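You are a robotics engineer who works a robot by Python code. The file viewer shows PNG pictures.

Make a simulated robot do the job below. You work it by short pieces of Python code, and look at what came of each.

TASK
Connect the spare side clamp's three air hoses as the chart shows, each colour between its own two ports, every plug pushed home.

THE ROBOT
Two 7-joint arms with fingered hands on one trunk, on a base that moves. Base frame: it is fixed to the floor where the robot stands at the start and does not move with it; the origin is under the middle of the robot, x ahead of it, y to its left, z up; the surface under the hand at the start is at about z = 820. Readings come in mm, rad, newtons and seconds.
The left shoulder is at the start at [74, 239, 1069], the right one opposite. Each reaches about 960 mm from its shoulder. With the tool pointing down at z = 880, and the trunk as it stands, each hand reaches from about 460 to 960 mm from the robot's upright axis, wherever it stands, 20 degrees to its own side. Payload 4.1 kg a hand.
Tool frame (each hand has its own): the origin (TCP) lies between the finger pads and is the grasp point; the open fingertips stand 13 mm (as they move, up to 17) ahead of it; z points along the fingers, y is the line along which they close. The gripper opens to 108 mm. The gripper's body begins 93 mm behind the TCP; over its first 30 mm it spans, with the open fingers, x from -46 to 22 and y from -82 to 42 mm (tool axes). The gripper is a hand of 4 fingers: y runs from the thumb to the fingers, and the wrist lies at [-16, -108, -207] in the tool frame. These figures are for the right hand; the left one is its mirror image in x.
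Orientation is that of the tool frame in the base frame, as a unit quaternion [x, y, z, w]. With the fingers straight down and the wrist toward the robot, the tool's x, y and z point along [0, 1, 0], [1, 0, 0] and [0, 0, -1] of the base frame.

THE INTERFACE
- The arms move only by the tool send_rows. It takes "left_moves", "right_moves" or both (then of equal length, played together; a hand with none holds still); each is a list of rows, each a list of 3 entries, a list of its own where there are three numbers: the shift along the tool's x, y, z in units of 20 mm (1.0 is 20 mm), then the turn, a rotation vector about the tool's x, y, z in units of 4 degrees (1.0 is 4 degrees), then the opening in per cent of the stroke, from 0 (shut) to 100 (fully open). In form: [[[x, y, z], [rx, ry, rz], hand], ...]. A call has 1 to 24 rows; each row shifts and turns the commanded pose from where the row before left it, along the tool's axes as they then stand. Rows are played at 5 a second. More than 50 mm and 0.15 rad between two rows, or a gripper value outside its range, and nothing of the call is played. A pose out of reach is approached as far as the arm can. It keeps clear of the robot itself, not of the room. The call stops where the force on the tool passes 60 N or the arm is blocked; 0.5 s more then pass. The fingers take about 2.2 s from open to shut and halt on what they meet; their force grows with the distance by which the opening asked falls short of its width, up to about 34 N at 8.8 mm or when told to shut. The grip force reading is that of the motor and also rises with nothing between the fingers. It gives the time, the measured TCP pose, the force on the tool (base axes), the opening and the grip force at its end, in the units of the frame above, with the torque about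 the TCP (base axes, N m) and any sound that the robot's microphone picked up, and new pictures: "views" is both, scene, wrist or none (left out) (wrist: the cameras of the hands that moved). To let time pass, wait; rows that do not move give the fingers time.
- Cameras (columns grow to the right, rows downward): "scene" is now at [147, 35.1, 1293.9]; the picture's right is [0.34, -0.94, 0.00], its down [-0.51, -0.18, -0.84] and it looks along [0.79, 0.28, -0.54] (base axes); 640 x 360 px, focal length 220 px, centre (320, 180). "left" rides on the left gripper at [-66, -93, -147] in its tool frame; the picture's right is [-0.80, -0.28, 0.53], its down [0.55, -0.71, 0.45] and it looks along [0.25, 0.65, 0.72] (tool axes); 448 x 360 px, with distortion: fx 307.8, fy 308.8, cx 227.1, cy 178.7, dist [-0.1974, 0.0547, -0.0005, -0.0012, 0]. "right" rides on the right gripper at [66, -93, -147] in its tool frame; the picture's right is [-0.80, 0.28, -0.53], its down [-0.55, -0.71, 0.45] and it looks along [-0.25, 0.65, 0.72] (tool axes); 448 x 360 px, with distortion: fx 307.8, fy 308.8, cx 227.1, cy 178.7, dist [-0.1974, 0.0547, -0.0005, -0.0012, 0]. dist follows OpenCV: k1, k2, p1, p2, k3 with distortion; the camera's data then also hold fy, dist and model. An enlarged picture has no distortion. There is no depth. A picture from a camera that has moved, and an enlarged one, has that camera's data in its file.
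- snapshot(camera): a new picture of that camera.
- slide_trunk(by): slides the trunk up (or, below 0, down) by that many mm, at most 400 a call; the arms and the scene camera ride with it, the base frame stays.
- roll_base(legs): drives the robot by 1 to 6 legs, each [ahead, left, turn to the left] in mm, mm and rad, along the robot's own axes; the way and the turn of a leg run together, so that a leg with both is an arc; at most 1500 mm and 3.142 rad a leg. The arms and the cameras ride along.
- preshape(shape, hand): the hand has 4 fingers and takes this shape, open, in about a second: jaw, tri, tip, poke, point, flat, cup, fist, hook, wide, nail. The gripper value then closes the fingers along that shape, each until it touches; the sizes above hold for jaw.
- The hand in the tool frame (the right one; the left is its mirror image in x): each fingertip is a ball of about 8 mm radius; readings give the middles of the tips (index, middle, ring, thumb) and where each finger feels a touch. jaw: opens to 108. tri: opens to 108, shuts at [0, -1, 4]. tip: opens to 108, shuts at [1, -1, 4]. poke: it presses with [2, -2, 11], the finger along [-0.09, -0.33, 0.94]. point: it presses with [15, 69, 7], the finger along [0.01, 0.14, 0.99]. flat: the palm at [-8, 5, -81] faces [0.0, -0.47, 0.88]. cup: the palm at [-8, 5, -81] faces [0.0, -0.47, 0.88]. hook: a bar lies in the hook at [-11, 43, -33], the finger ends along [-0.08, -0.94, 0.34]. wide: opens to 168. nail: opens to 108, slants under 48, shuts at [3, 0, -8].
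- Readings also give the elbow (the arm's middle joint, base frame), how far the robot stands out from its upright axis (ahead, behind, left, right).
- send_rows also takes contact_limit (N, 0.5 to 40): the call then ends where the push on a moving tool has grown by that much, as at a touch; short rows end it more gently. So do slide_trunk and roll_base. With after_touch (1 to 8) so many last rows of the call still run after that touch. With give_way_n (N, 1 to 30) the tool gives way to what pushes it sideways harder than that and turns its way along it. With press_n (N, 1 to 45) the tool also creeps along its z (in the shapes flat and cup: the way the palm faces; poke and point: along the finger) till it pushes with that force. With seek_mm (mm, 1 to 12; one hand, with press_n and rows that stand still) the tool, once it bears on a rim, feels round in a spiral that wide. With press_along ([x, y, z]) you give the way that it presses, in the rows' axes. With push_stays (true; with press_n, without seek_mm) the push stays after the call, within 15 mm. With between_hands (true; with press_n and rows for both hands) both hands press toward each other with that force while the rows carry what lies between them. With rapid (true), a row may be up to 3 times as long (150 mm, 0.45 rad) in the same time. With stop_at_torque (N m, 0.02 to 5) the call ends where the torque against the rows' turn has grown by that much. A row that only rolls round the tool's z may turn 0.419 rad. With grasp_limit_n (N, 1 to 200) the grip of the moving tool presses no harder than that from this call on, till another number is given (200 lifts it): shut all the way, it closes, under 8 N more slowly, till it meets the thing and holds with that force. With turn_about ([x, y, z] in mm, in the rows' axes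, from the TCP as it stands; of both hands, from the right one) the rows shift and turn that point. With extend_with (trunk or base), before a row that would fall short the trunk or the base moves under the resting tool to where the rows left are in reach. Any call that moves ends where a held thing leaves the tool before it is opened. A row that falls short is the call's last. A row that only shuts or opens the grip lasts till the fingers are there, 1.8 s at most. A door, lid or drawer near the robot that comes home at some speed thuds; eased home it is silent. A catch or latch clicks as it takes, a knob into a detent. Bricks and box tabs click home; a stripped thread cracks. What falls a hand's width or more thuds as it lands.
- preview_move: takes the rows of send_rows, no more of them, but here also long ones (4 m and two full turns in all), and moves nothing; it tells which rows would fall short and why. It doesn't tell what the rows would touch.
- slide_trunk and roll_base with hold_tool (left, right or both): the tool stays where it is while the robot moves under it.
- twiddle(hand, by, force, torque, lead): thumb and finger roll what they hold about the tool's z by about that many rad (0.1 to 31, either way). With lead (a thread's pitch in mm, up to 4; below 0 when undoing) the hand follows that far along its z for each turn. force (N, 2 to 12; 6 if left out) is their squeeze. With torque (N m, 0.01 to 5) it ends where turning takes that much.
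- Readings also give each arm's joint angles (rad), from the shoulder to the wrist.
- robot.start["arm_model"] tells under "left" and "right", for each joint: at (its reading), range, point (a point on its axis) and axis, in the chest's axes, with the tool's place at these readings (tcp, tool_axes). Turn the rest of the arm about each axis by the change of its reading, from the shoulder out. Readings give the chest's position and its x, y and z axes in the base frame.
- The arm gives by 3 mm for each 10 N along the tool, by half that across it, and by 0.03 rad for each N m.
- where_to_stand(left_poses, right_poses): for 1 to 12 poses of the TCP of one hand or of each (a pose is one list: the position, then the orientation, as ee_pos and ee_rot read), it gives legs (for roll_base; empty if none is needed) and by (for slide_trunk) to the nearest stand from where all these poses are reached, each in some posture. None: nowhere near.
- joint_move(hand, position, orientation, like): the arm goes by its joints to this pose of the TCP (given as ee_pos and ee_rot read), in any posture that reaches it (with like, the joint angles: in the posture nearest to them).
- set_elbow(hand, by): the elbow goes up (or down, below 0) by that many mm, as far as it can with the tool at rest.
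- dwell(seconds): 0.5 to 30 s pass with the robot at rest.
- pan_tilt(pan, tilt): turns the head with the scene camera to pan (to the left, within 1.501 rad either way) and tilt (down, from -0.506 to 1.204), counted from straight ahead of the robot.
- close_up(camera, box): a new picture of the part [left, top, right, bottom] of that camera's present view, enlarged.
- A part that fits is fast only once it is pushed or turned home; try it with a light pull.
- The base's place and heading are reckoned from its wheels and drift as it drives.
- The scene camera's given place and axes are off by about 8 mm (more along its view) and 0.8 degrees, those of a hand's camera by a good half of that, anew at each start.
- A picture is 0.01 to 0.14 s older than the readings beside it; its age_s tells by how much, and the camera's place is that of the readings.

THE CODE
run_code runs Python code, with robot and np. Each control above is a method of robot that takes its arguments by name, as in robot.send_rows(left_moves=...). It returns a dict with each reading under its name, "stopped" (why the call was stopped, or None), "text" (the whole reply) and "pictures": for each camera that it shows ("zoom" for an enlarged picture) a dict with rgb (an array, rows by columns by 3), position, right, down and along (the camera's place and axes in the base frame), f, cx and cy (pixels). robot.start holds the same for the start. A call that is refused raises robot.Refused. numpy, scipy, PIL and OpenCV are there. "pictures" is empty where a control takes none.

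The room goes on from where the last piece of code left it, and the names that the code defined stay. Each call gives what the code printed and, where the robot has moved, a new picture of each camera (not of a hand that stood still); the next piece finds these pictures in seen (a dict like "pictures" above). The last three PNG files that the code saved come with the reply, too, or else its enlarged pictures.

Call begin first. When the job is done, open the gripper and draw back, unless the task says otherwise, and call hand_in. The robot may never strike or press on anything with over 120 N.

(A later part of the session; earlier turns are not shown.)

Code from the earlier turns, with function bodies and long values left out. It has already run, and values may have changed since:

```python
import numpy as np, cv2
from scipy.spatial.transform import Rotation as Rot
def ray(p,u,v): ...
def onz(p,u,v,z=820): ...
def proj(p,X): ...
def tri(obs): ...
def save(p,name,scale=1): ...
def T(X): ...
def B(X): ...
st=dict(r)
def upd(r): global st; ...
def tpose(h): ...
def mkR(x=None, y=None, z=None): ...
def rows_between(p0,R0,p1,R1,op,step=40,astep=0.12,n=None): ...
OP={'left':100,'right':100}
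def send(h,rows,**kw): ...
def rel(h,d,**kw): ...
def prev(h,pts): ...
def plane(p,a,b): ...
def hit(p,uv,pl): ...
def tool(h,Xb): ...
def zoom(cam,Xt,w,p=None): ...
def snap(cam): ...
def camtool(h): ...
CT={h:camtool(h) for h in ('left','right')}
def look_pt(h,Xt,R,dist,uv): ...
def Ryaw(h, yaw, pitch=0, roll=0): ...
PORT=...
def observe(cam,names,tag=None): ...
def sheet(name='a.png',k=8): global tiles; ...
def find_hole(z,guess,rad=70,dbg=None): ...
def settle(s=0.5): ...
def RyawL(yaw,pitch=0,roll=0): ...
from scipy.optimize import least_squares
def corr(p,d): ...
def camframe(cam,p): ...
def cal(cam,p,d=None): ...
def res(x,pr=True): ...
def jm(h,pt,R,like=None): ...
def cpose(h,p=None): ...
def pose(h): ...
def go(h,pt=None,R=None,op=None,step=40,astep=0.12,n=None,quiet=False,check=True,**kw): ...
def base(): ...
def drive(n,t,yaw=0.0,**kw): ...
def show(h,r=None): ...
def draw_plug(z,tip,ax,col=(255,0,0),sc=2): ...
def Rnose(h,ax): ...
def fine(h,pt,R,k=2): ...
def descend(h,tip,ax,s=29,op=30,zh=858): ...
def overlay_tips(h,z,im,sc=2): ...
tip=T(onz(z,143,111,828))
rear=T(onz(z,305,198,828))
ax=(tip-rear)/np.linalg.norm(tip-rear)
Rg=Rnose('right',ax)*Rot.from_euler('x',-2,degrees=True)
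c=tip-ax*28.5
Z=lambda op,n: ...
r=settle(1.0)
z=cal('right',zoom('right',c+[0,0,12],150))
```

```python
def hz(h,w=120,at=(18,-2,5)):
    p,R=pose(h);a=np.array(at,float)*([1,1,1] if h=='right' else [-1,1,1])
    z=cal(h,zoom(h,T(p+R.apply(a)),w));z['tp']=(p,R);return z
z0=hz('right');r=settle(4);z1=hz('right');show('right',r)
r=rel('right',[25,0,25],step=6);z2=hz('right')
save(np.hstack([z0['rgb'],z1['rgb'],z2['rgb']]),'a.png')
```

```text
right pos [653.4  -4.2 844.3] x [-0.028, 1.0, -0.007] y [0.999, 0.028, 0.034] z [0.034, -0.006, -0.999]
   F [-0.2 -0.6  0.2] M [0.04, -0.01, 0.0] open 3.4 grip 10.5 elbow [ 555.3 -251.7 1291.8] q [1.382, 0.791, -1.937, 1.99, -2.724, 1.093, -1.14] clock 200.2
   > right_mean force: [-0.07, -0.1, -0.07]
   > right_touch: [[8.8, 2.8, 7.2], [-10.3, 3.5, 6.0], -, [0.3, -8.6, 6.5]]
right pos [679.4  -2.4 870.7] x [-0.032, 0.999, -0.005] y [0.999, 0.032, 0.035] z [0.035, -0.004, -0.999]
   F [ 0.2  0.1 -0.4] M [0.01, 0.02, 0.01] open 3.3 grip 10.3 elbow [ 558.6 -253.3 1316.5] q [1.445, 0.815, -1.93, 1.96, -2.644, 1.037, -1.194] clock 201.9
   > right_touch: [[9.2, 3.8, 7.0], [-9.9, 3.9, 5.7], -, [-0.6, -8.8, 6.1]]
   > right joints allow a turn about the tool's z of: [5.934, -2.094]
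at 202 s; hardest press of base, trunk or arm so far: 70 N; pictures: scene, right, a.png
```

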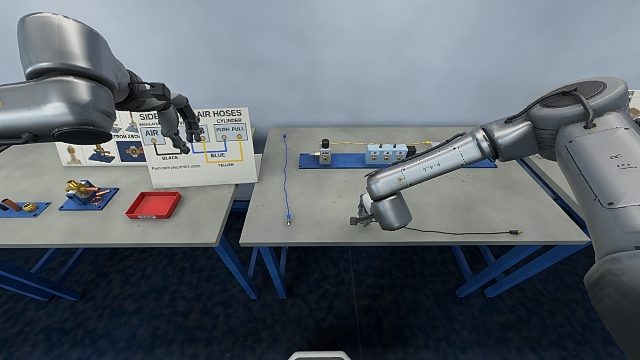

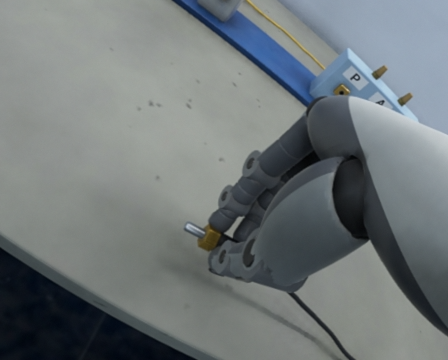

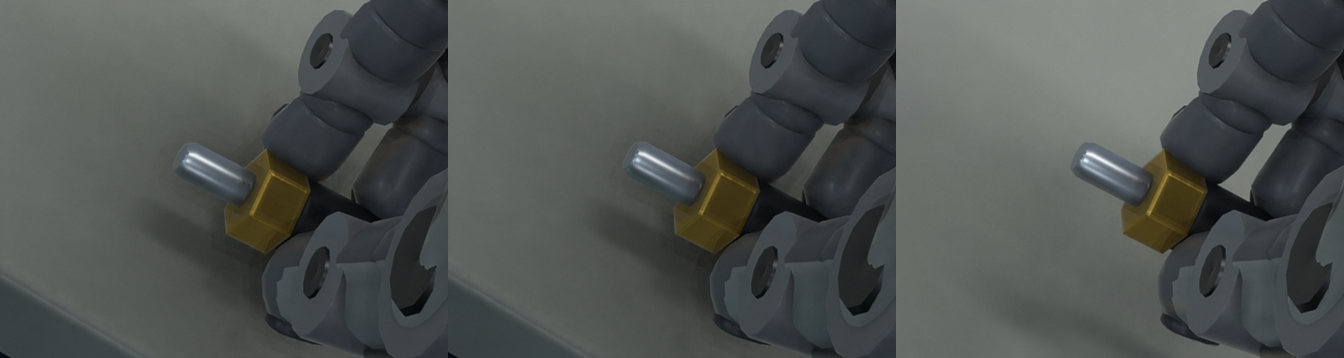

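```python
r=go('right',[740,0,885],Rnose('right',[1,1,0]),step=12,astep=0.08,quiet=True)
r=go('right',[740,20,885],Rnose('right',[1,0,0]),step=12,astep=0.08)
r=drive(280,150)
show('right')
```

```text
right pos [738.3  20.5 884.4] x [1.0, -0.004, -0.002] y [-0.004, -1.0, -0.002] z [-0.002, 0.002, -1.0]
   F [ 0.4 -1.6 -1. ] M [-0.01, -0.01, 0.01] open 2.9 grip 10.6 elbow [ 585.7 -137.9 1244.6] q [1.335, 0.463, -1.593, 1.19, -1.934, 1.724, -0.518] clock 207.2
   > right_touch: [[10.1, 2.4, 7.1], [-10.4, 4.2, 6.1], -, [0.2, -9.3, 5.3]]
   > right joints allow a turn about the tool's z of: [3.84, -3.84]
base [279.557, 148.027, 0.003] None chest [ 284.7  151.2 1302.8]
right pos [896.7  18.7 885.8] x [1.0, -0.001, 0.001] y [-0.001, -1.0, -0.001] z [0.001, 0.001, -1.0]
   F [-0.3 -0.3 -0.5] M [-0.0, -0.03, 0.02] open 3.4 grip 10.1 elbow [ 743.4 -138.3 1245. ] q [1.337, 0.461, -1.595, 1.192, -1.936, 1.726, -0.52] clock 209.6
at 210 s; hardest press of base, trunk or arm so far: 70 N; pictures: scene, right, left
```

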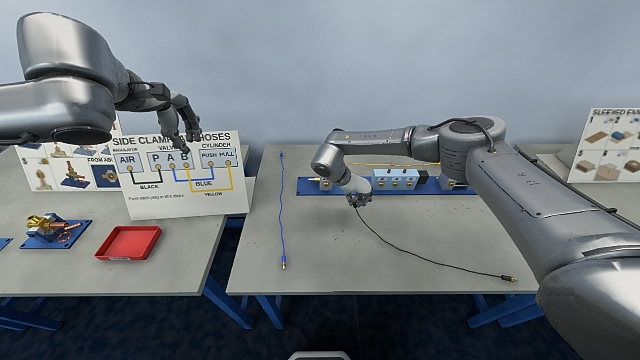

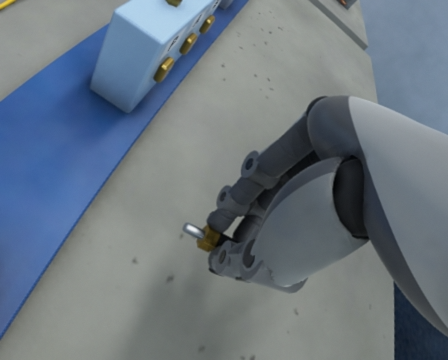

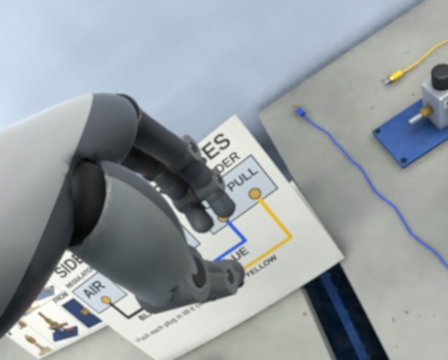

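```python
r=rel('right',[-40,0,0],step=12,quiet=True)
r=drive(330,245)
Rv=Ryaw('left',-55,-8)
pv=look_pt('left',PORT['AIR'],Rv,450,(310,130));print(pv)
prev('left',[([820,420,1150],Rv),(pv,Rv)])
prev('right',[([966,116,878],Rnose('right',[1,0,0]))]);show('right');show('left')
```

```text
base [330.676, 246.032, -0.001] None chest [ 337.9  249.9 1302.8]
[ 937.9  352.7 1034.6]
every row is in reach
left fingertips at the last pose, as now bent (base frame): [[745.0, 665.0, 1032.0], [755.0, 680.0, 1032.0], [733.0, 716.0, 1091.0], [714.0, 697.0, 1027.0]]
every row is in reach
right fingertips at the last pose, as now bent (base frame): [[860.0, 474.0, 872.0], [843.0, 466.0, 873.0], [821.0, 472.0, 948.0], [842.0, 491.0, 873.0]]
right pos [908.5 115.4 886.1] x [1.0, -0.004, 0.001] y [-0.004, -1.0, -0.003] z [0.001, 0.003, -1.0]
   F [-0.3  0.4 -0.9] M [0.02, -0.01, 0.03] open 3.2 grip 10.3 elbow [ 794.1  -62.4 1242. ] q [1.325, 0.503, -1.604, 1.354, -1.925, 1.756, -0.4] clock 212.9
left pos [ 878.2  539.2 1201.3] x [-0.012, 1.0, 0.001] y [1.0, 0.012, 0.001] z [0.001, 0.001, -1.0]
   F [ 0.2 -1.3 -0.3] M [-0.03, -0.04, 0.01] open 26.6 grip 0.1 elbow [ 568.7  833.5 1379.5] q [1.173, 1.538, -0.979, 2.463, 1.14, -1.325, 1.316] clock 212.9
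at 213 s; hardest press of base, trunk or arm so far: 70 N; pictures: scene, right, left
```

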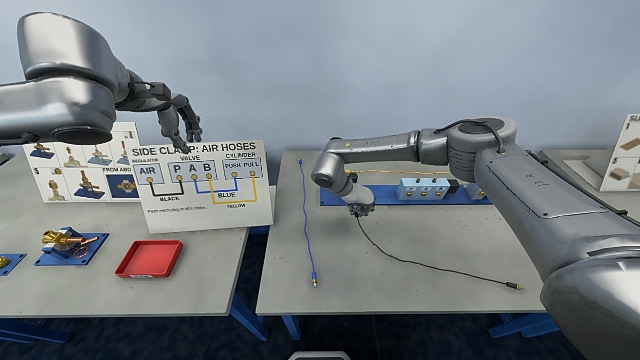

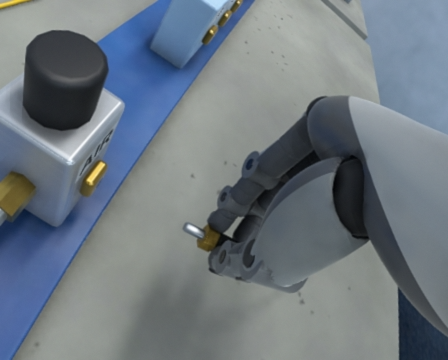

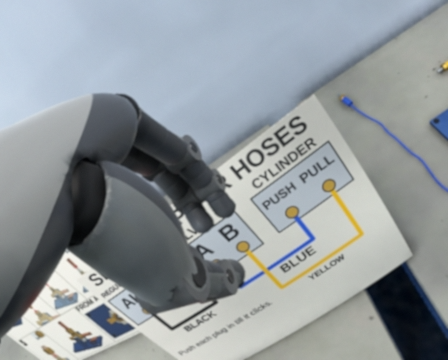

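```python
def info(h,pt,R):
    s=1 if h=='right' else -1
    print('tcp',np.array(pt),'wrist',T(B(pt)+R.apply([-16*s,-108,-207])),'cam',T(B(pt)+R.apply(CT[h][0])))
for yaw,pit,rol in [(-45,20,0),(-45,-20,0),(-35,-20,0),(-35,-25,10),(-40,-20,-10)]:
    Rv=Ryaw('left',yaw,pit,rol);info('left',look_pt('left',PORT['AIR'],Rv,470,(310,130)),Rv)
```

```text
tcp [ 966.2  272.2 1140.5] wrist [ 955.8  305.2 1371.9] cam [ 893.3  251.8 1310.4]
tcp [865.7 372.6 993.7] wrist [ 755.2  505.8 1151.3] cam [ 721.7  423.3 1100. ]
tcp [823.2 346.3 993.7] wrist [ 691.3  458.2 1151.3] cam [ 672.6  371.2 1100. ]
tcp [804.9 336.8 983.6] wrist [ 648.   435.8 1126.1] cam [ 638.3  354.2 1064.6]
tcp [856.6 375.5 976.3] wrist [ 752.4  519.3 1128.7] cam [ 721.3  428.4 1092.4]
at 213 s; hardest press of base, trunk or arm so far: 70 N; pictures: none, as the robot has not moved
```

```python
Rv=Ryaw('left',-50,-12);pv=look_pt('left',[970,116,876],Rv,480,(320,130));info('left',pv,Rv)
go('left',[840,440,1150],Rv,quiet=True)
go('left',pv,Rv);settle()
p,R=pose('right');tipw=T(p+R.apply([22,-4,6]))
zl=cal('left',zoom('left',tipw,75));zr=hz('right',90,(22,-4,6))
zlp=cal('left',zoom('left',PORT['AIR'],75));zrp=cal('right',zoom('right',PORT['AIR'],90))
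save(np.vstack([np.hstack([zl['rgb'],zr['rgb']]),np.hstack([zlp['rgb'],zrp['rgb']])]),'a.png',1.5)
```

```text
tcp [ 883.8  377.  1046.6] wrist [ 800.5  501.2 1226.6] cam [ 755.1  427.7 1171.1]
left pos [ 884.1  376.5 1046.1] x [0.766, 0.643, 0.001] y [0.629, -0.75, 0.207] z [0.133, -0.158, -0.978]
   F [-0.2 -0.   0.1] M [0.04, 0.0, 0.01] open 26.6 grip 0.1 elbow [ 603.9  771.8 1136.1] q [0.579, 0.965, -0.719, 2.339, 0.841, -1.026, 0.421] clock 217.1
   > left joints allow a turn about the tool's z of: [3.84, -1.222]
at 218 s; hardest press of base, trunk or arm so far: 70 N; pictures: scene, left, a.png
```

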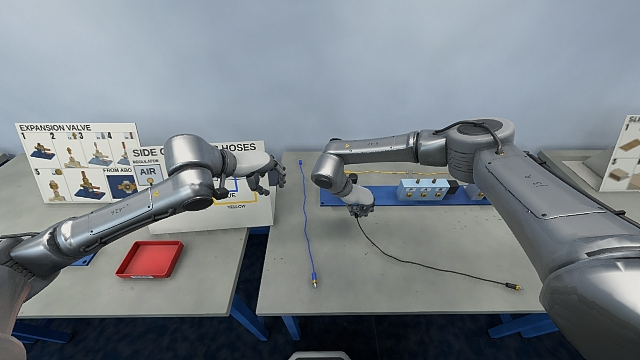

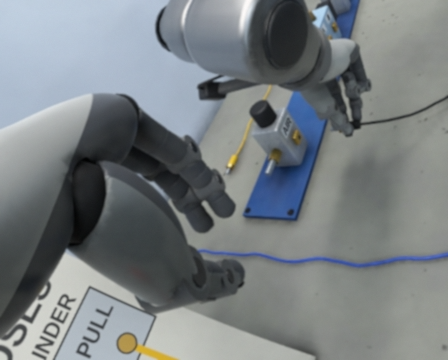

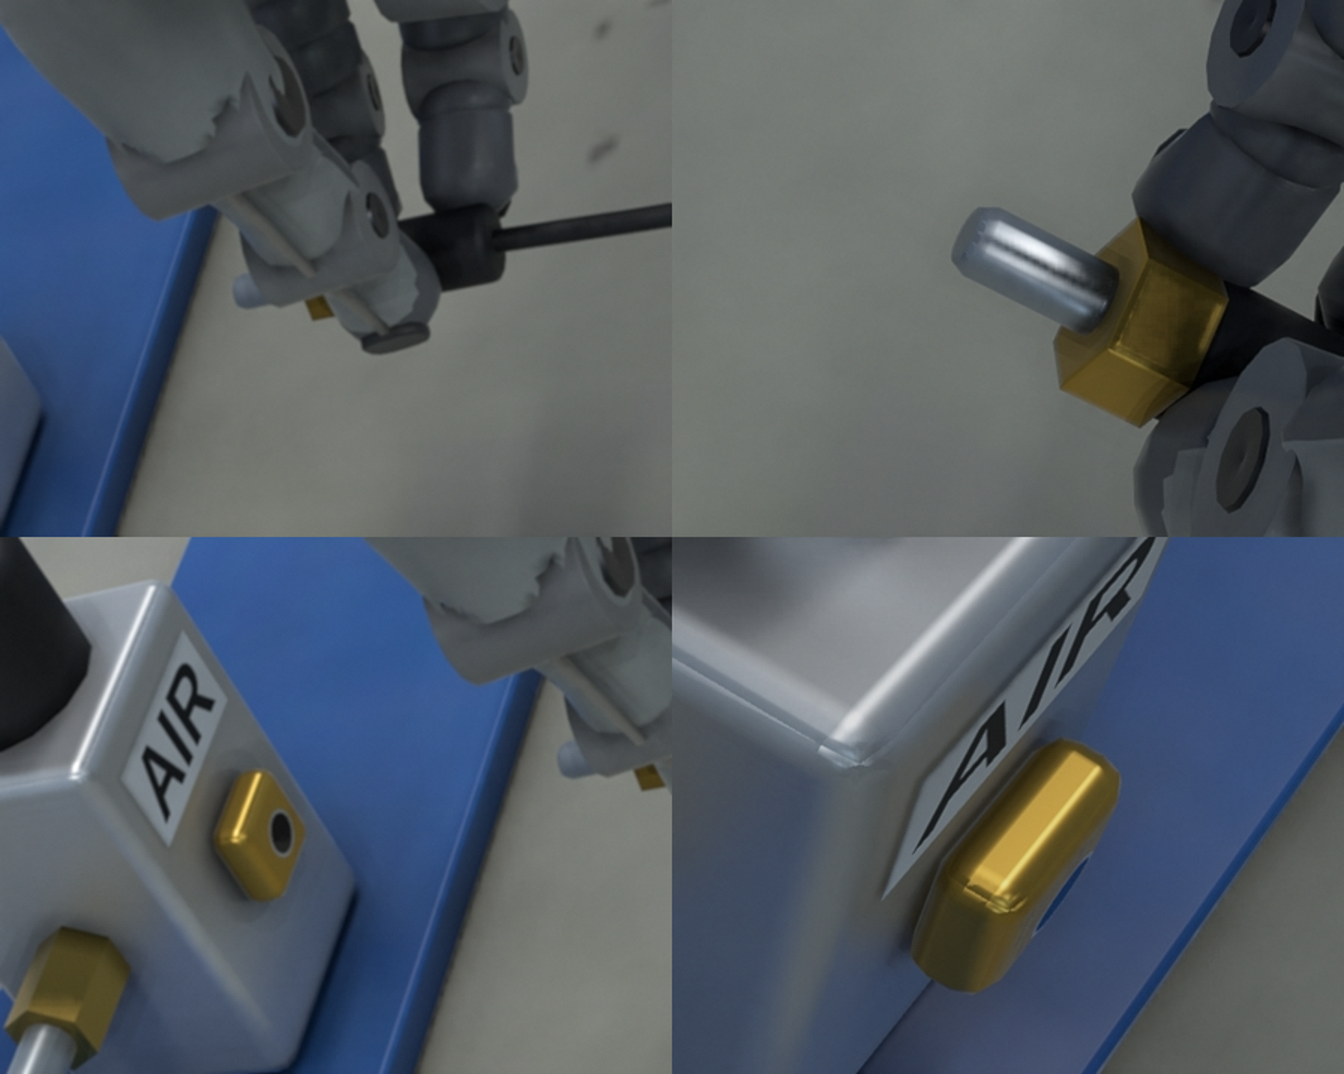

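```python
def draw_plug(z,tip,ax,col=(255,0,0),sc=2):
    im=cv2.resize(np.asarray(z['rgb']).astype(np.uint8),None,fx=sc,fy=sc,interpolation=cv2.INTER_CUBIC)
    ax=np.array(ax,float)/np.linalg.norm(ax);e1=np.cross(ax,[0,0,1.]);e1/=np.linalg.norm(e1);e2=np.cross(ax,e1)
    for s,rr in [(0,1.8),(1.2,3),(13,3),(13,7.5),(20,7.5),(40.5,6.5),(42,2)]:
        pts=np.array([(proj(z,B(tip-ax*s+rr*(np.cos(a)*e1+np.sin(a)*e2)))+0.5)*sc-0.5 for a in np.linspace(0,2*np.pi,40)])
        cv2.polylines(im,[np.round(pts).astype(np.int32)],True,col,1)
    return im
def fitplug(obs,tip0,ax0):
    def f(x):
        tip=x[:3];ax=x[3:]/np.linalg.norm(x[3:]);out=[np.linalg.norm(x[3:])-1]
        for z,s,uv in obs:
            o,d=ray(z,*uv);v=B(tip-ax*s)-o;e=v-d*(v@d);out+=[e@z['right'],e@z['down']]
        return np.array(out+list((x[3:]-ax0)*0.5))
    s=least_squares(f,np.r_[tip0,ax0]);return s.x[:3],s.x[3:]/np.linalg.norm(s.x[3:]),s.fun
X,e=tri([(zlp,187.3,198),(zrp,260,238)]);print('AIR',T(X),e,T(onz(zlp,187.3,198,872)),T(onz(zrp,260,238,872)))
tip,ax,e=fitplug([(zl,0,(160,194)),(zl,42,(331,160)),(zr,0,(200,158.7)),(zr,13,(283,199))],tipw,np.array([1.,0,0]))
p,R=pose('right');print(tip,np.round(ax,3).tolist(),e);print('tool',tool('right',B(tip)),np.round(R.inv().apply(B(ax)),3).tolist())
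save(np.hstack([draw_plug(zl,tip,ax),draw_plug(zr,tip,ax)]),'a.png')
```

```text
AIR [992.8 121.9 871.8] [0.8 0.8] [992.5 121.2 872. ] [993.2 122.8 872. ]
[937.1 121.4 878. ] [0.982, 0.171, 0.084] [-0.  -0.3  1.  -0.1  0.2  0.3 -0.3  0.7 -0.5 -0.   0.1  0. ]
tool [28.3 -4.9  6.7] [0.981, -0.175, -0.083]
at 218 s; hardest press of base, trunk or arm so far: 70 N; pictures: a.png
```

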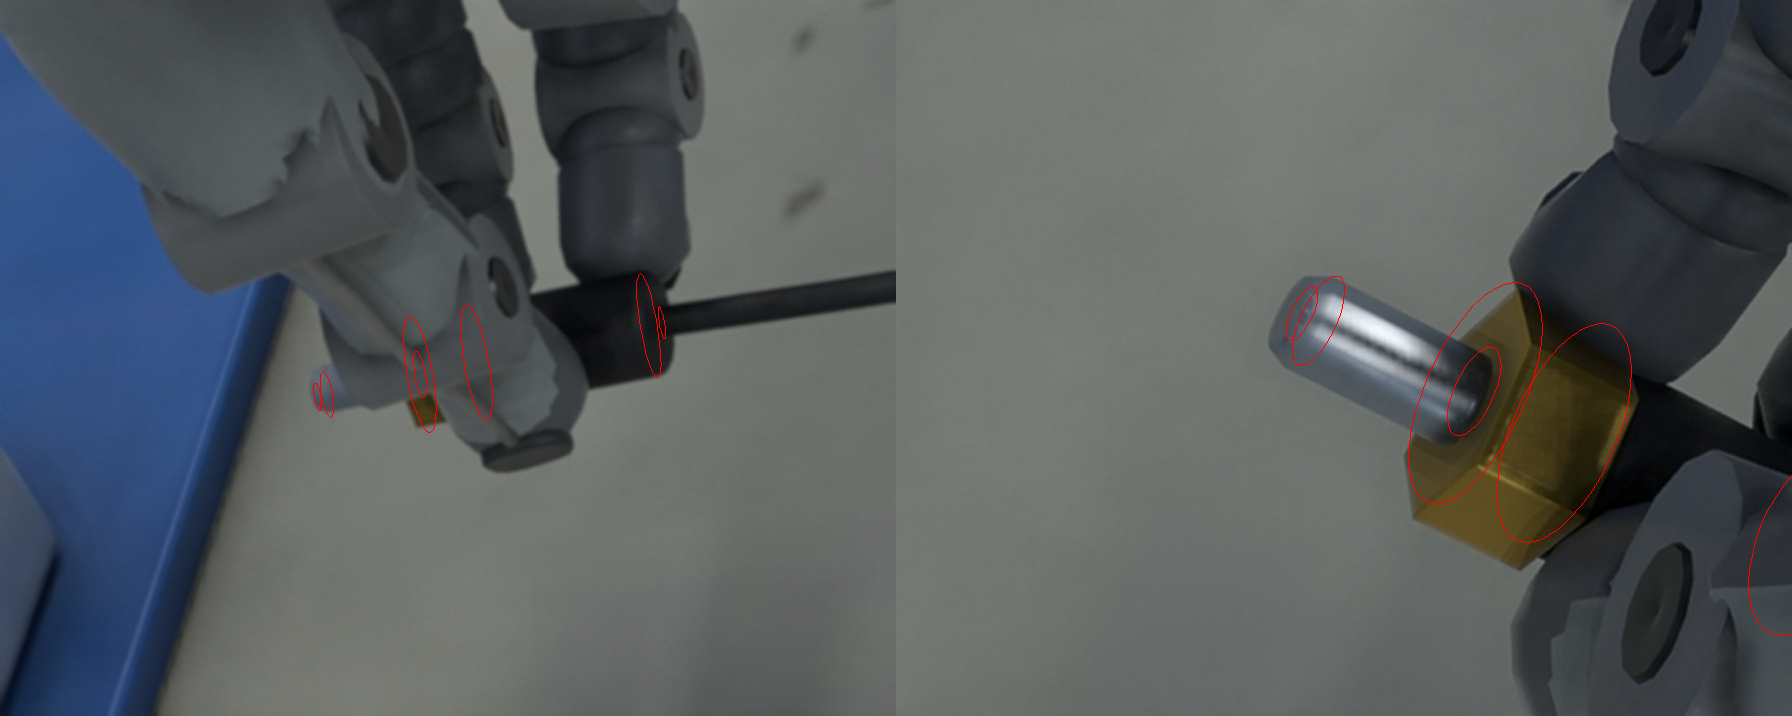

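```python
zs=cal('scene',zoom('scene',tip-ax*25,64))
save(draw_plug(zs,tip,ax),'a.png')
```

```text
at 218 s; hardest press of base, trunk or arm so far: 70 N; pictures: a.png
```

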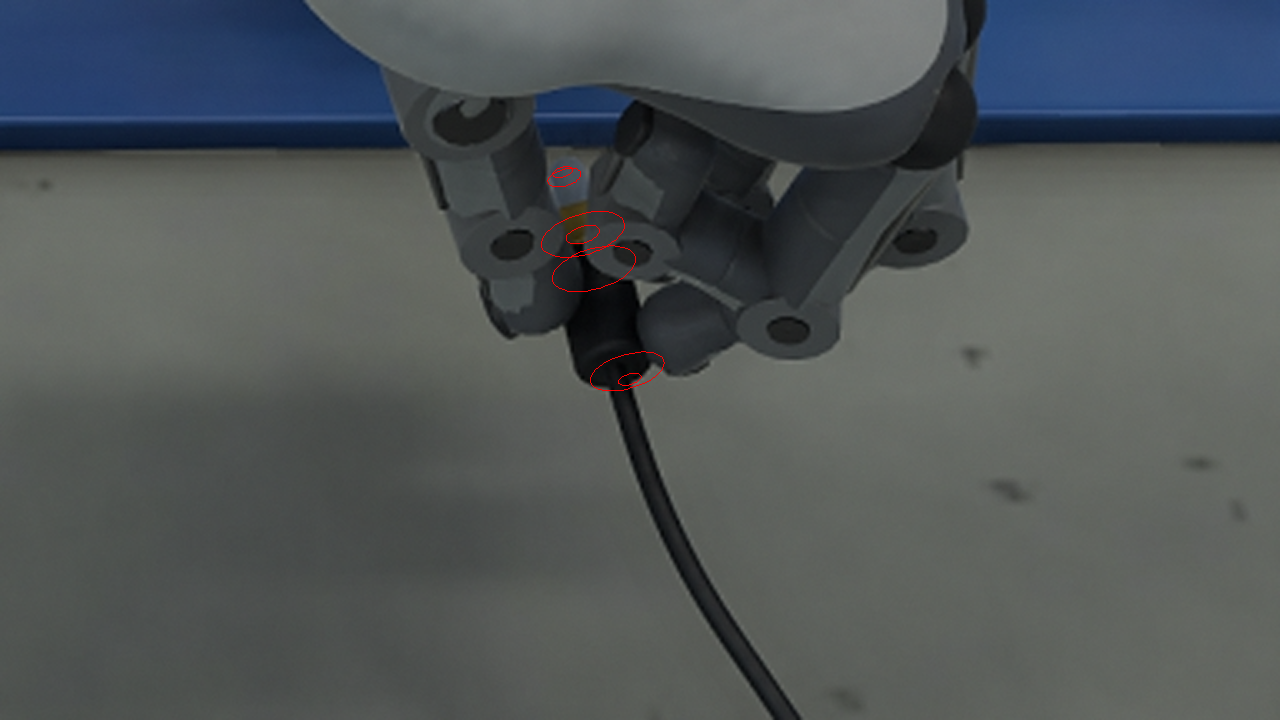

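```python
tip,ax,e=fitplug([(zl,0,(159,194)),(zl,42,(333,160)),(zr,0,(196,156)),(zr,13,(282,198)),(zs,0,(284,86)),(zs,42,(308,186))],tipw,np.array([1.,0,0]))
p,R=pose('right');print(tip,np.round(ax,3).tolist(),e)
HT={};HT['right']=(tool('right',B(tip)),R.inv().apply(B(ax)));print(HT)
def plugpose(h):
    p,R=pose(h);return T(p+R.apply(HT[h][0])),T(R.apply(HT[h][1]))
def align(h,tipt,axt,R0=None):
    R0=Rnose(h,axt) if R0 is None else R0
    a=R0.apply(HT[h][1]);b=B(axt)/np.linalg.norm(axt);v=np.cross(a,b)
    R=Rot.from_rotvec(v/max(np.linalg.norm(v),1e-9)*np.arcsin(min(1,np.linalg.norm(v))))*R0
    return T(B(tipt)-R.apply(HT[h][0])),R
hole=np.array([992.8,122.2,871.8]);N=np.array([1.,0.0,0])
pt,Ri=align('right',hole-N*25,N);go('right',pt,Ri,step=10,astep=0.05,contact_limit=4)
pt,Ri=align('right',hole-N*8,N);go('right',pt,Ri,step=5,contact_limit=3,quiet=True);fine('right',pt,Ri);show('right')
print(plugpose('right'))
def look2(h,o,X,w1=75,w2=110):
    a=cal(o,zoom(o,X,w1));b=cal(h,zoom(h,X,w2));t,ax=plugpose(h)
    ims=[]
    for z in (a,b):
        im=draw_plug(z,t,ax);u=(proj(z,B(X))+0.5)*2;cv2.drawMarker(im,(int(u[0]),int(u[1])),(0,255,0),cv2.MARKER_CROSS,14,1);ims.append(im)
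    save(np.hstack(ims),'a.png');return a,b
a,b=look2('right','left',hole)
```

```text
[937.3 120.5 877.2] [0.995, 0.096, 0.023] [-0.   0.1  0.9 -1.   0.5  0.6 -0.6  0.8 -0.4 -0.3  0.1  0.2  0.3 -0.   0.   0. ]
{'right': (array([28.6, -4. ,  7.5]), array([ 1. , -0.1, -0. ]))}
right pos [939.1 120.4 880.7] x [0.994, -0.103, -0.021] y [-0.103, -0.995, 0.0] z [-0.021, 0.002, -1.0]
   F [-0.6 -0.3 -1.3] M [0.02, 0.01, 0.0] open 3.4 grip 9.8 elbow [ 796.   -34.  1236.2] q [1.318, 0.436, -1.583, 1.145, -1.894, 1.756, -0.463] clock 219.4
   > right_touch: [[8.9, 3.0, 7.6], [-9.7, 3.6, 5.9], -, [0.0, -9.0, 6.2]]
   > right joints allow a turn about the tool's z of: [3.665, -3.84]
right pos [955.8 121.1 880. ] x [0.995, -0.098, -0.024] y [-0.098, -0.995, 0.004] z [-0.024, -0.002, -1.0]
   F [ 0.9 -0.7  0.7] M [0.01, -0.01, 0.01] open 3.0 grip 9.8 elbow [ 794.5  -23.7 1237.5] q [1.323, 0.41, -1.585, 1.063, -1.897, 1.744, -0.525] clock 223.1
(array([984.4, 122.2, 871.8]), array([ 1.,  0., -0.]))
at 223 s; hardest press of base, trunk or arm so far: 70 N; pictures: scene, right, a.png
```

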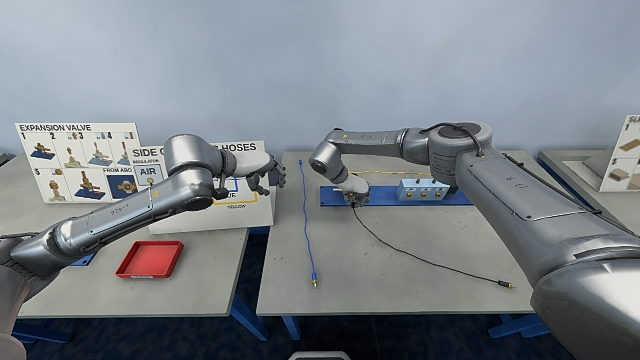

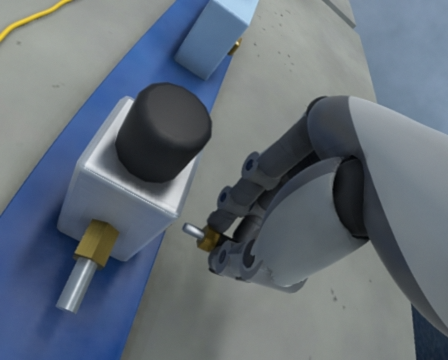

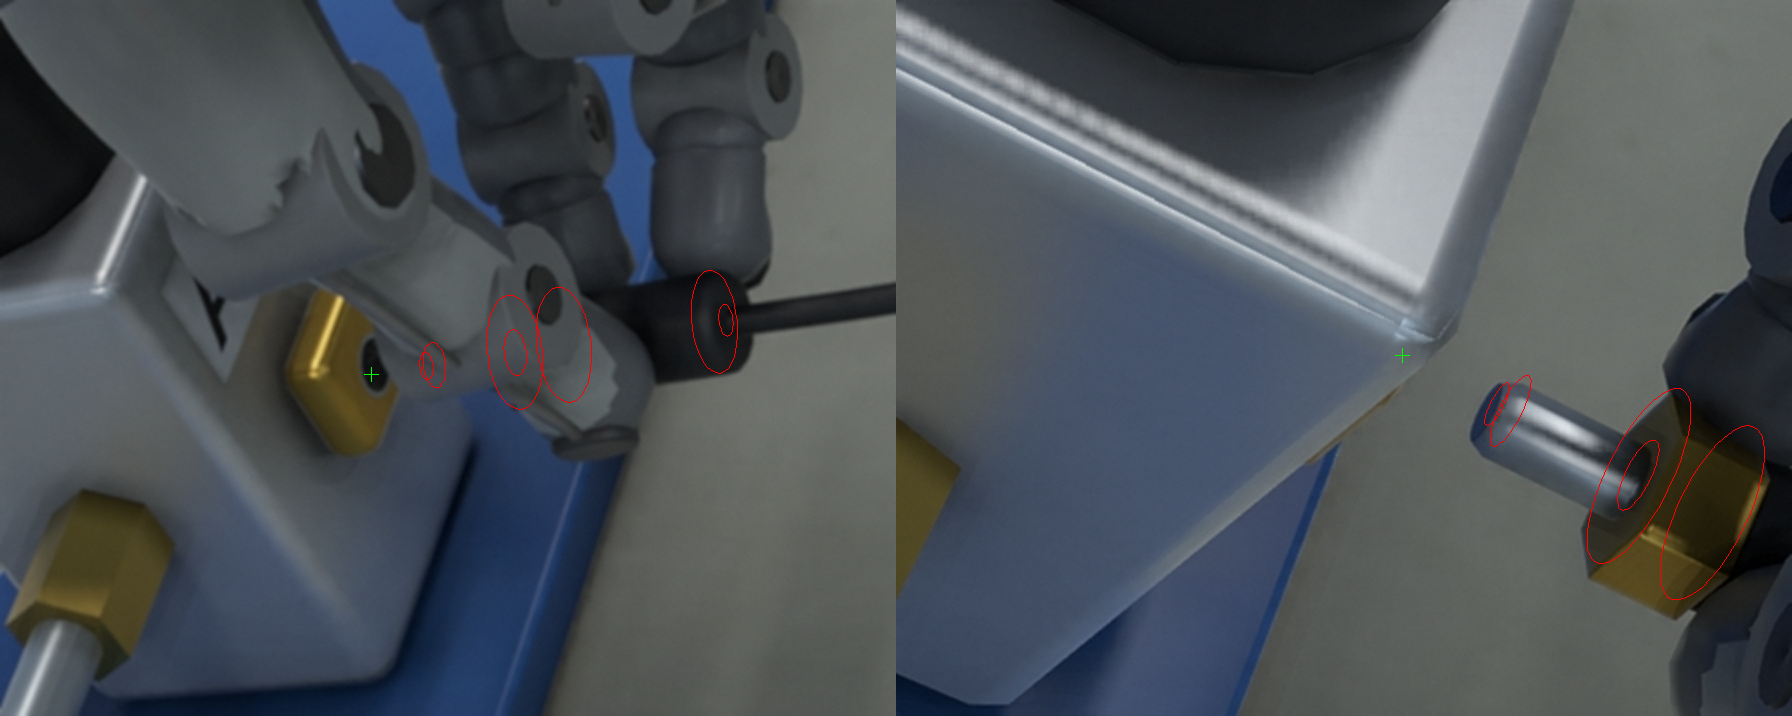

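```python
def adv(h,d,lim,step=1.0,**kw):
    p,R=pose(h);n=max(1,int(np.ceil(np.linalg.norm(d)/step)))
    rows=[[list(map(float,R.inv().apply(B(d))/n/20)),[0,0,0],float(OP[h])]]*n
    r=send(h,rows,**({} if lim is None else dict(contact_limit=lim)),**kw);show(h,r);t,ax=plugpose(h);print('   tip-hole',t-hole,'ax',np.round(ax,3).tolist());return r
r=adv('right',N*16,3)
a,b=look2('right','left',hole)
```

```text
right pos [968.7 120.1 879.5] x [0.995, -0.097, -0.026] y [-0.097, -0.995, 0.004] z [-0.026, -0.001, -1.0]
   F [-1.  -0.5 -1.2] M [0.01, -0.01, -0.02] open 3.6 grip 10.1 elbow [ 794.3  -17.1 1232.4] q [1.328, 0.391, -1.585, 0.998, -1.901, 1.733, -0.569] clock 226.7
   STOPPED stopped in row 15 (right hand): the force on the tool changed by as much as was asked; the commanded pose now 
   > right_touch: [[8.9, 2.8, 5.5], [-10.0, 3.1, 6.0], -, [-0.3, -8.6, 5.9]]
   > right joints allow a turn about the tool's z of: [3.84, -3.84]
   tip-hole [ 4.5 -0.9 -0.5] ax [1.0, 0.004, -0.004]
at 227 s; hardest press of base, trunk or arm so far: 70 N; pictures: scene, right, a.png
```

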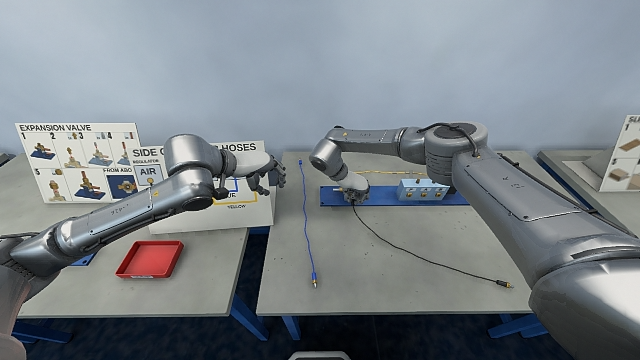

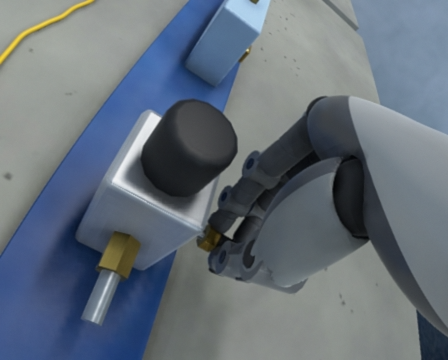

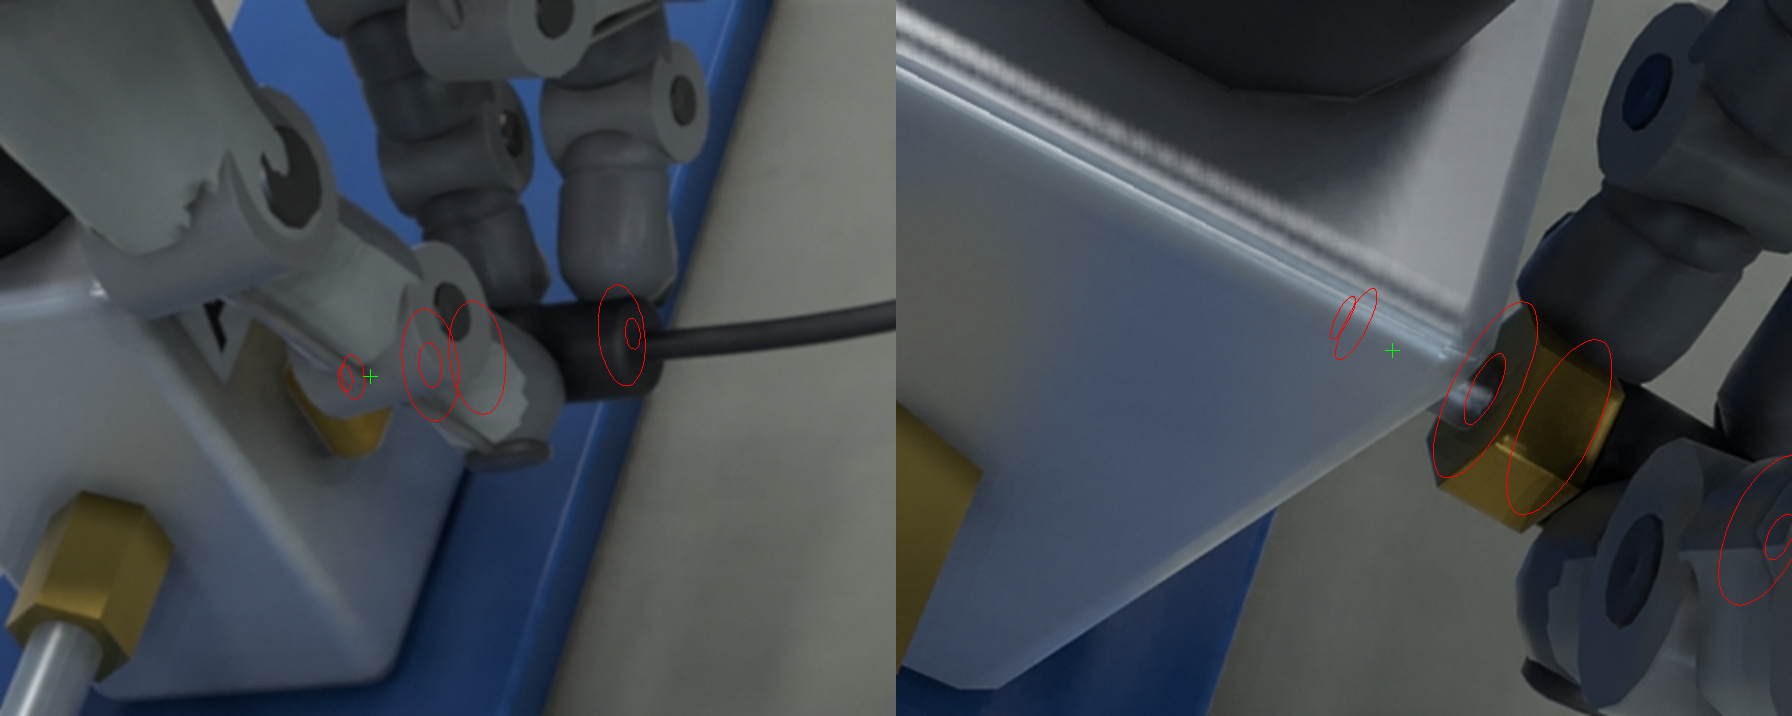

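```python
r=adv('right',N*10+[0,0.5,0],8)
print(r['text'])
a,b=look2('right','left',hole)
```

```text
right pos [974.  121.  878.9] x [0.995, -0.097, -0.025] y [-0.097, -0.995, 0.005] z [-0.025, -0.002, -1.0]
   F [-2.3 -0.5  2.8] M [0.0, 0.0, 0.0] open 3.4 grip 4.9 elbow [ 795.6  -10.2 1233.5] q [1.33, 0.382, -1.585, 0.97, -1.901, 1.728, -0.586] clock 229.3
   STOPPED stopped in row 11 (right hand): the force on the tool changed by as much as was asked; the commanded pose now 
   > right_touch: [[9.9, 2.5, 7.0], [-10.3, 2.8, 6.5], -, [1.0, -9.0, 7.6]]
   > right joints allow a turn about the tool's z of: [3.84, -3.84]
   tip-hole [ 9.8 -0.1 -1.2] ax [1.0, 0.003, -0.003]
clock: 229.3
left_ee_pos: [673.0, 684.8, 1045.2]
left_ee_rot: [0.85, 0.516, 0.055, 0.091]
left_ft_force: [0.5, 0.2, -0.5]
left_moment: [-0.01, 0.0, 0.0]
left_opening: 26.6
left_grasp_force: 0.1
left_shape: tri
left_fingertips: [[-9.1, 20.7, 4.1], [9.9, 21.4, 4.3], [26.8, -7.4, -59.5], [1.1, -22.4, 3.3]]
left_joint angles: [0.576, 0.965, -0.717, 2.339, 0.838, -1.023, 0.419]
left_elbow: [264.0, 941.9, 1136.7]
right_ee_pos: [854.7, 482.1, 878.9]
right_ee_rot: [0.989, 0.147, -0.013, 0.003]
right_ft_force: [-1.9, -1.3, 2.8]
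right_moment: [0.0, 0.0, 0.0]
right_opening: 3.4
right_grasp_force: 4.9
right_shape: tri
right_fingertips: [[10.4, 7.9, 5.3], [-10.0, 8.4, 2.9], [-27.6, -4.8, -71.3], [-0.3, -13.7, 3.9]]
right_touch: [[9.9, 2.5, 7.0], [-10.3, 2.8, 6.5], -, [1.0, -9.0, 7.6]]
right_joint angles: [1.33, 0.382, -1.585, 0.97, -1.901, 1.728, -0.586]
right_elbow: [739.2, 294.5, 1233.5]
right joints allow a turn about the tool's z of: [3.84, -3.84]
trunk travel left (down, up): [-814.0, 126.0]
robot x, y, heading: [211.7, 353.6, 0.391]
stands out: [741.0, 289.0, 602.0, 343.0]
chest position: [216.4, 358.9, 1307.1]
chest axes: [[0.9243, 0.3816, -0.0037], [-0.3816, 0.9243, -0.0009], [0.0031, 0.0023, 1.0]]
head pan, tilt: [0.002, 0.798]
hardest press of base, trunk or arm so far: 70 N
stops so far: 1
stopped in row 11 (right hand): the force on the tool changed by as much as was asked; the commanded pose now lies on the row's line, as far along as the tool got
at 229 s; hardest press of base, trunk or arm so far: 70 N; pictures: scene, right, a.png
```

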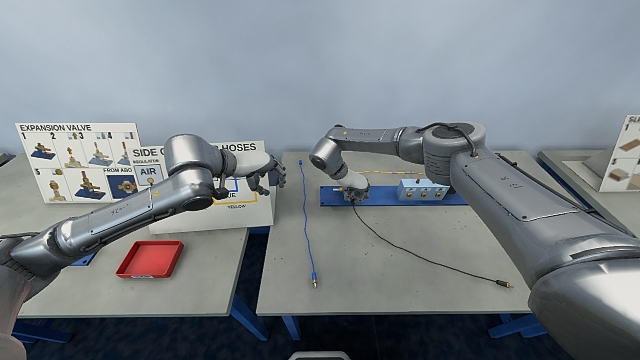

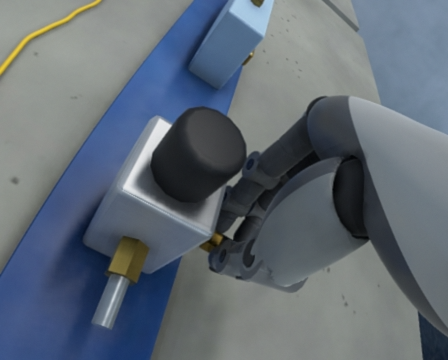

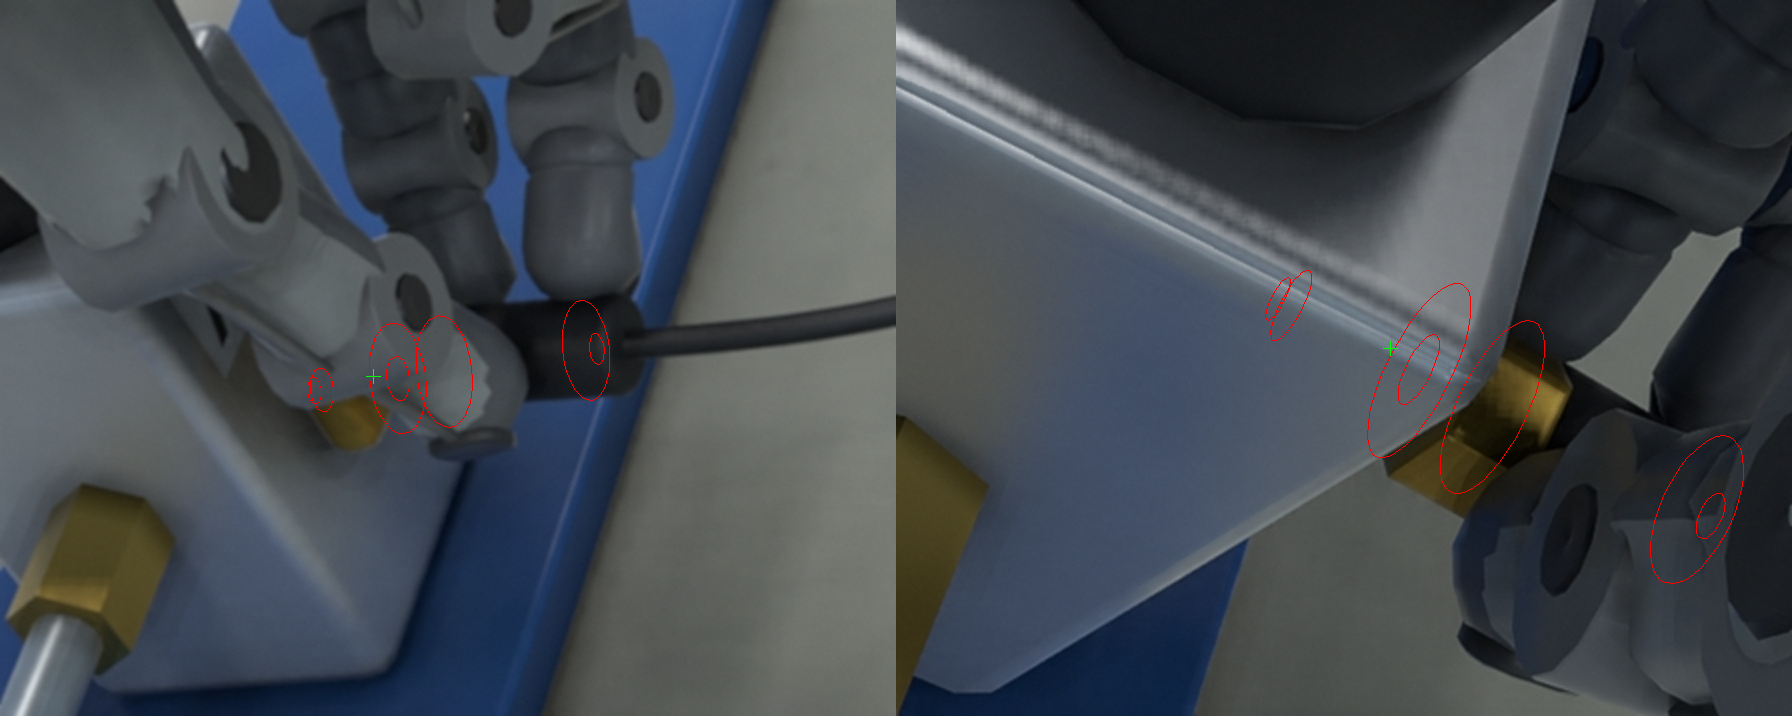

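```python
r=adv('right',[-0.5,0,1.0],None)
r=send('right',Z(20,2));OP['right']=20;show('right',r)
a,b=look2('right','left',hole)
```

```text
right pos [973.8 121.2 879.3] x [0.995, -0.098, -0.025] y [-0.098, -0.995, 0.005] z [-0.026, -0.002, -1.0]
   F [-2.  -1.   1.2] M [0.02, 0.01, -0.02] open 3.4 grip 4.7 elbow [ 795.6  -10.2 1233.5] q [1.332, 0.382, -1.585, 0.972, -1.901, 1.73, -0.585] clock 230.2
   > right_touch: [[9.5, 3.0, 6.7], [-10.1, 2.9, 6.8], -, [0.7, -7.9, 8.7]]
   > right joints allow a turn about the tool's z of: [3.84, -3.84]
   tip-hole [ 9.6  0.1 -0.8] ax [1.0, 0.002, -0.004]
right pos [973.  121.8 879.3] x [0.995, -0.098, -0.026] y [-0.098, -0.995, 0.002] z [-0.026, 0.001, -1.0]
   F [0.6 0.4 0. ] M [-0.02, 0.03, 0.01] open 19.6 grip 0.1 elbow [ 795.6  -10.2 1233.5] q [1.33, 0.382, -1.585, 0.976, -1.901, 1.73, -0.583] clock 231.8
   > right_mean force: [-0.49, -0.69, 0.49]
   > right joints allow a turn about the tool's z of: [3.84, -3.84]
at 232 s; hardest press of base, trunk or arm so far: 70 N; pictures: scene, right, a.png
```

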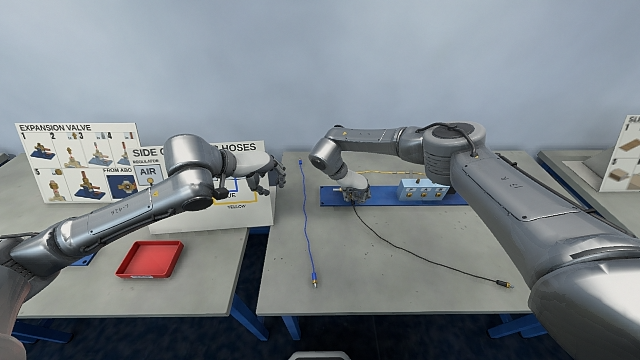

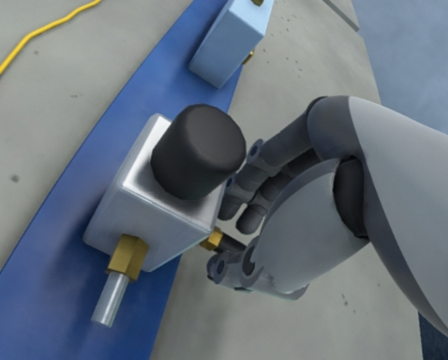

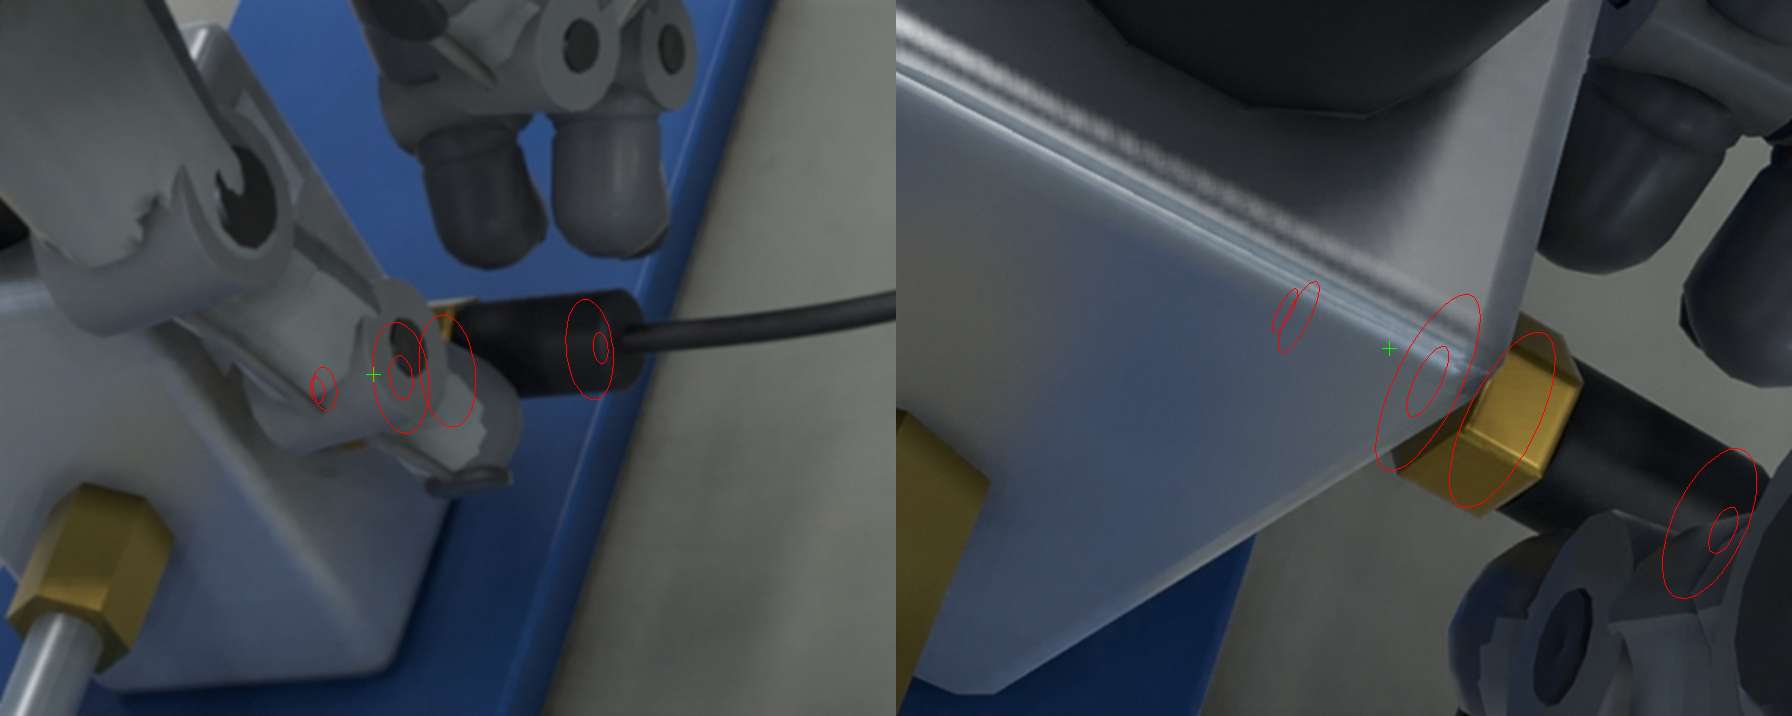

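```python
Rq=Rnose('right',N)*Rot.from_euler('z',2,degrees=True)
pt=np.array([968.8,121.0,875.3])
go('right',pt,Rq,step=2,astep=0.03,contact_limit=4,quiet=True);fine('right',pt,Rq);show('right')
r=send('right',Z(0,5),grasp_limit_n=25);OP['right']=0;show('right',r);print(st['right_fingertips'])
p,R=pose('right');HT['right']=(tool('right',B(hole+N*6.5)),R.inv().apply(B(N)));print(HT)
a,b=look2('right','left',hole)
```

```text
right pos [966.4 120.4 874.6] x [0.999, -0.032, -0.004] y [-0.032, -0.999, -0.002] z [-0.004, 0.002, -1.0]
   F [-0.8 -0.3  0.3] M [-0.01, 0.02, 0.02] open 19.6 grip 0.0 elbow [ 794.2  -23.9 1236.5] q [1.33, 0.408, -1.604, 1.061, -1.93, 1.702, -0.565] clock 235.5
right pos [966.1 120.2 876.1] x [1.0, -0.031, -0.003] y [-0.031, -1.0, -0.0] z [-0.003, 0.0, -1.0]
   F [-2.1  1.3  0.7] M [-0.03, 0.02, 0.0] open 4.9 grip 24.6 elbow [ 794.2  -23.9 1236.5] q [1.332, 0.408, -1.604, 1.061, -1.93, 1.702, -0.567] clock 237.8
   > right_mean force: [-1.29, 0.38, 0.5]
   > right_touch: [[8.2, 4.7, 5.0], [-7.6, 5.2, 5.8], -, [1.0, -7.0, 5.3]]
   > right joints allow a turn about the tool's z of: [3.84, -3.84]
[[7.8, 9.8, 4.7], [-8.6, 10.1, 3.1], [-28.0, -4.3, -70.3], [0.4, -12.2, 2.9]]
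{'right': (array([33.1, -3.1,  4.2]), array([ 1., -0., -0.]))}
at 238 s; hardest press of base, trunk or arm so far: 70 N; pictures: scene, right, a.png
```

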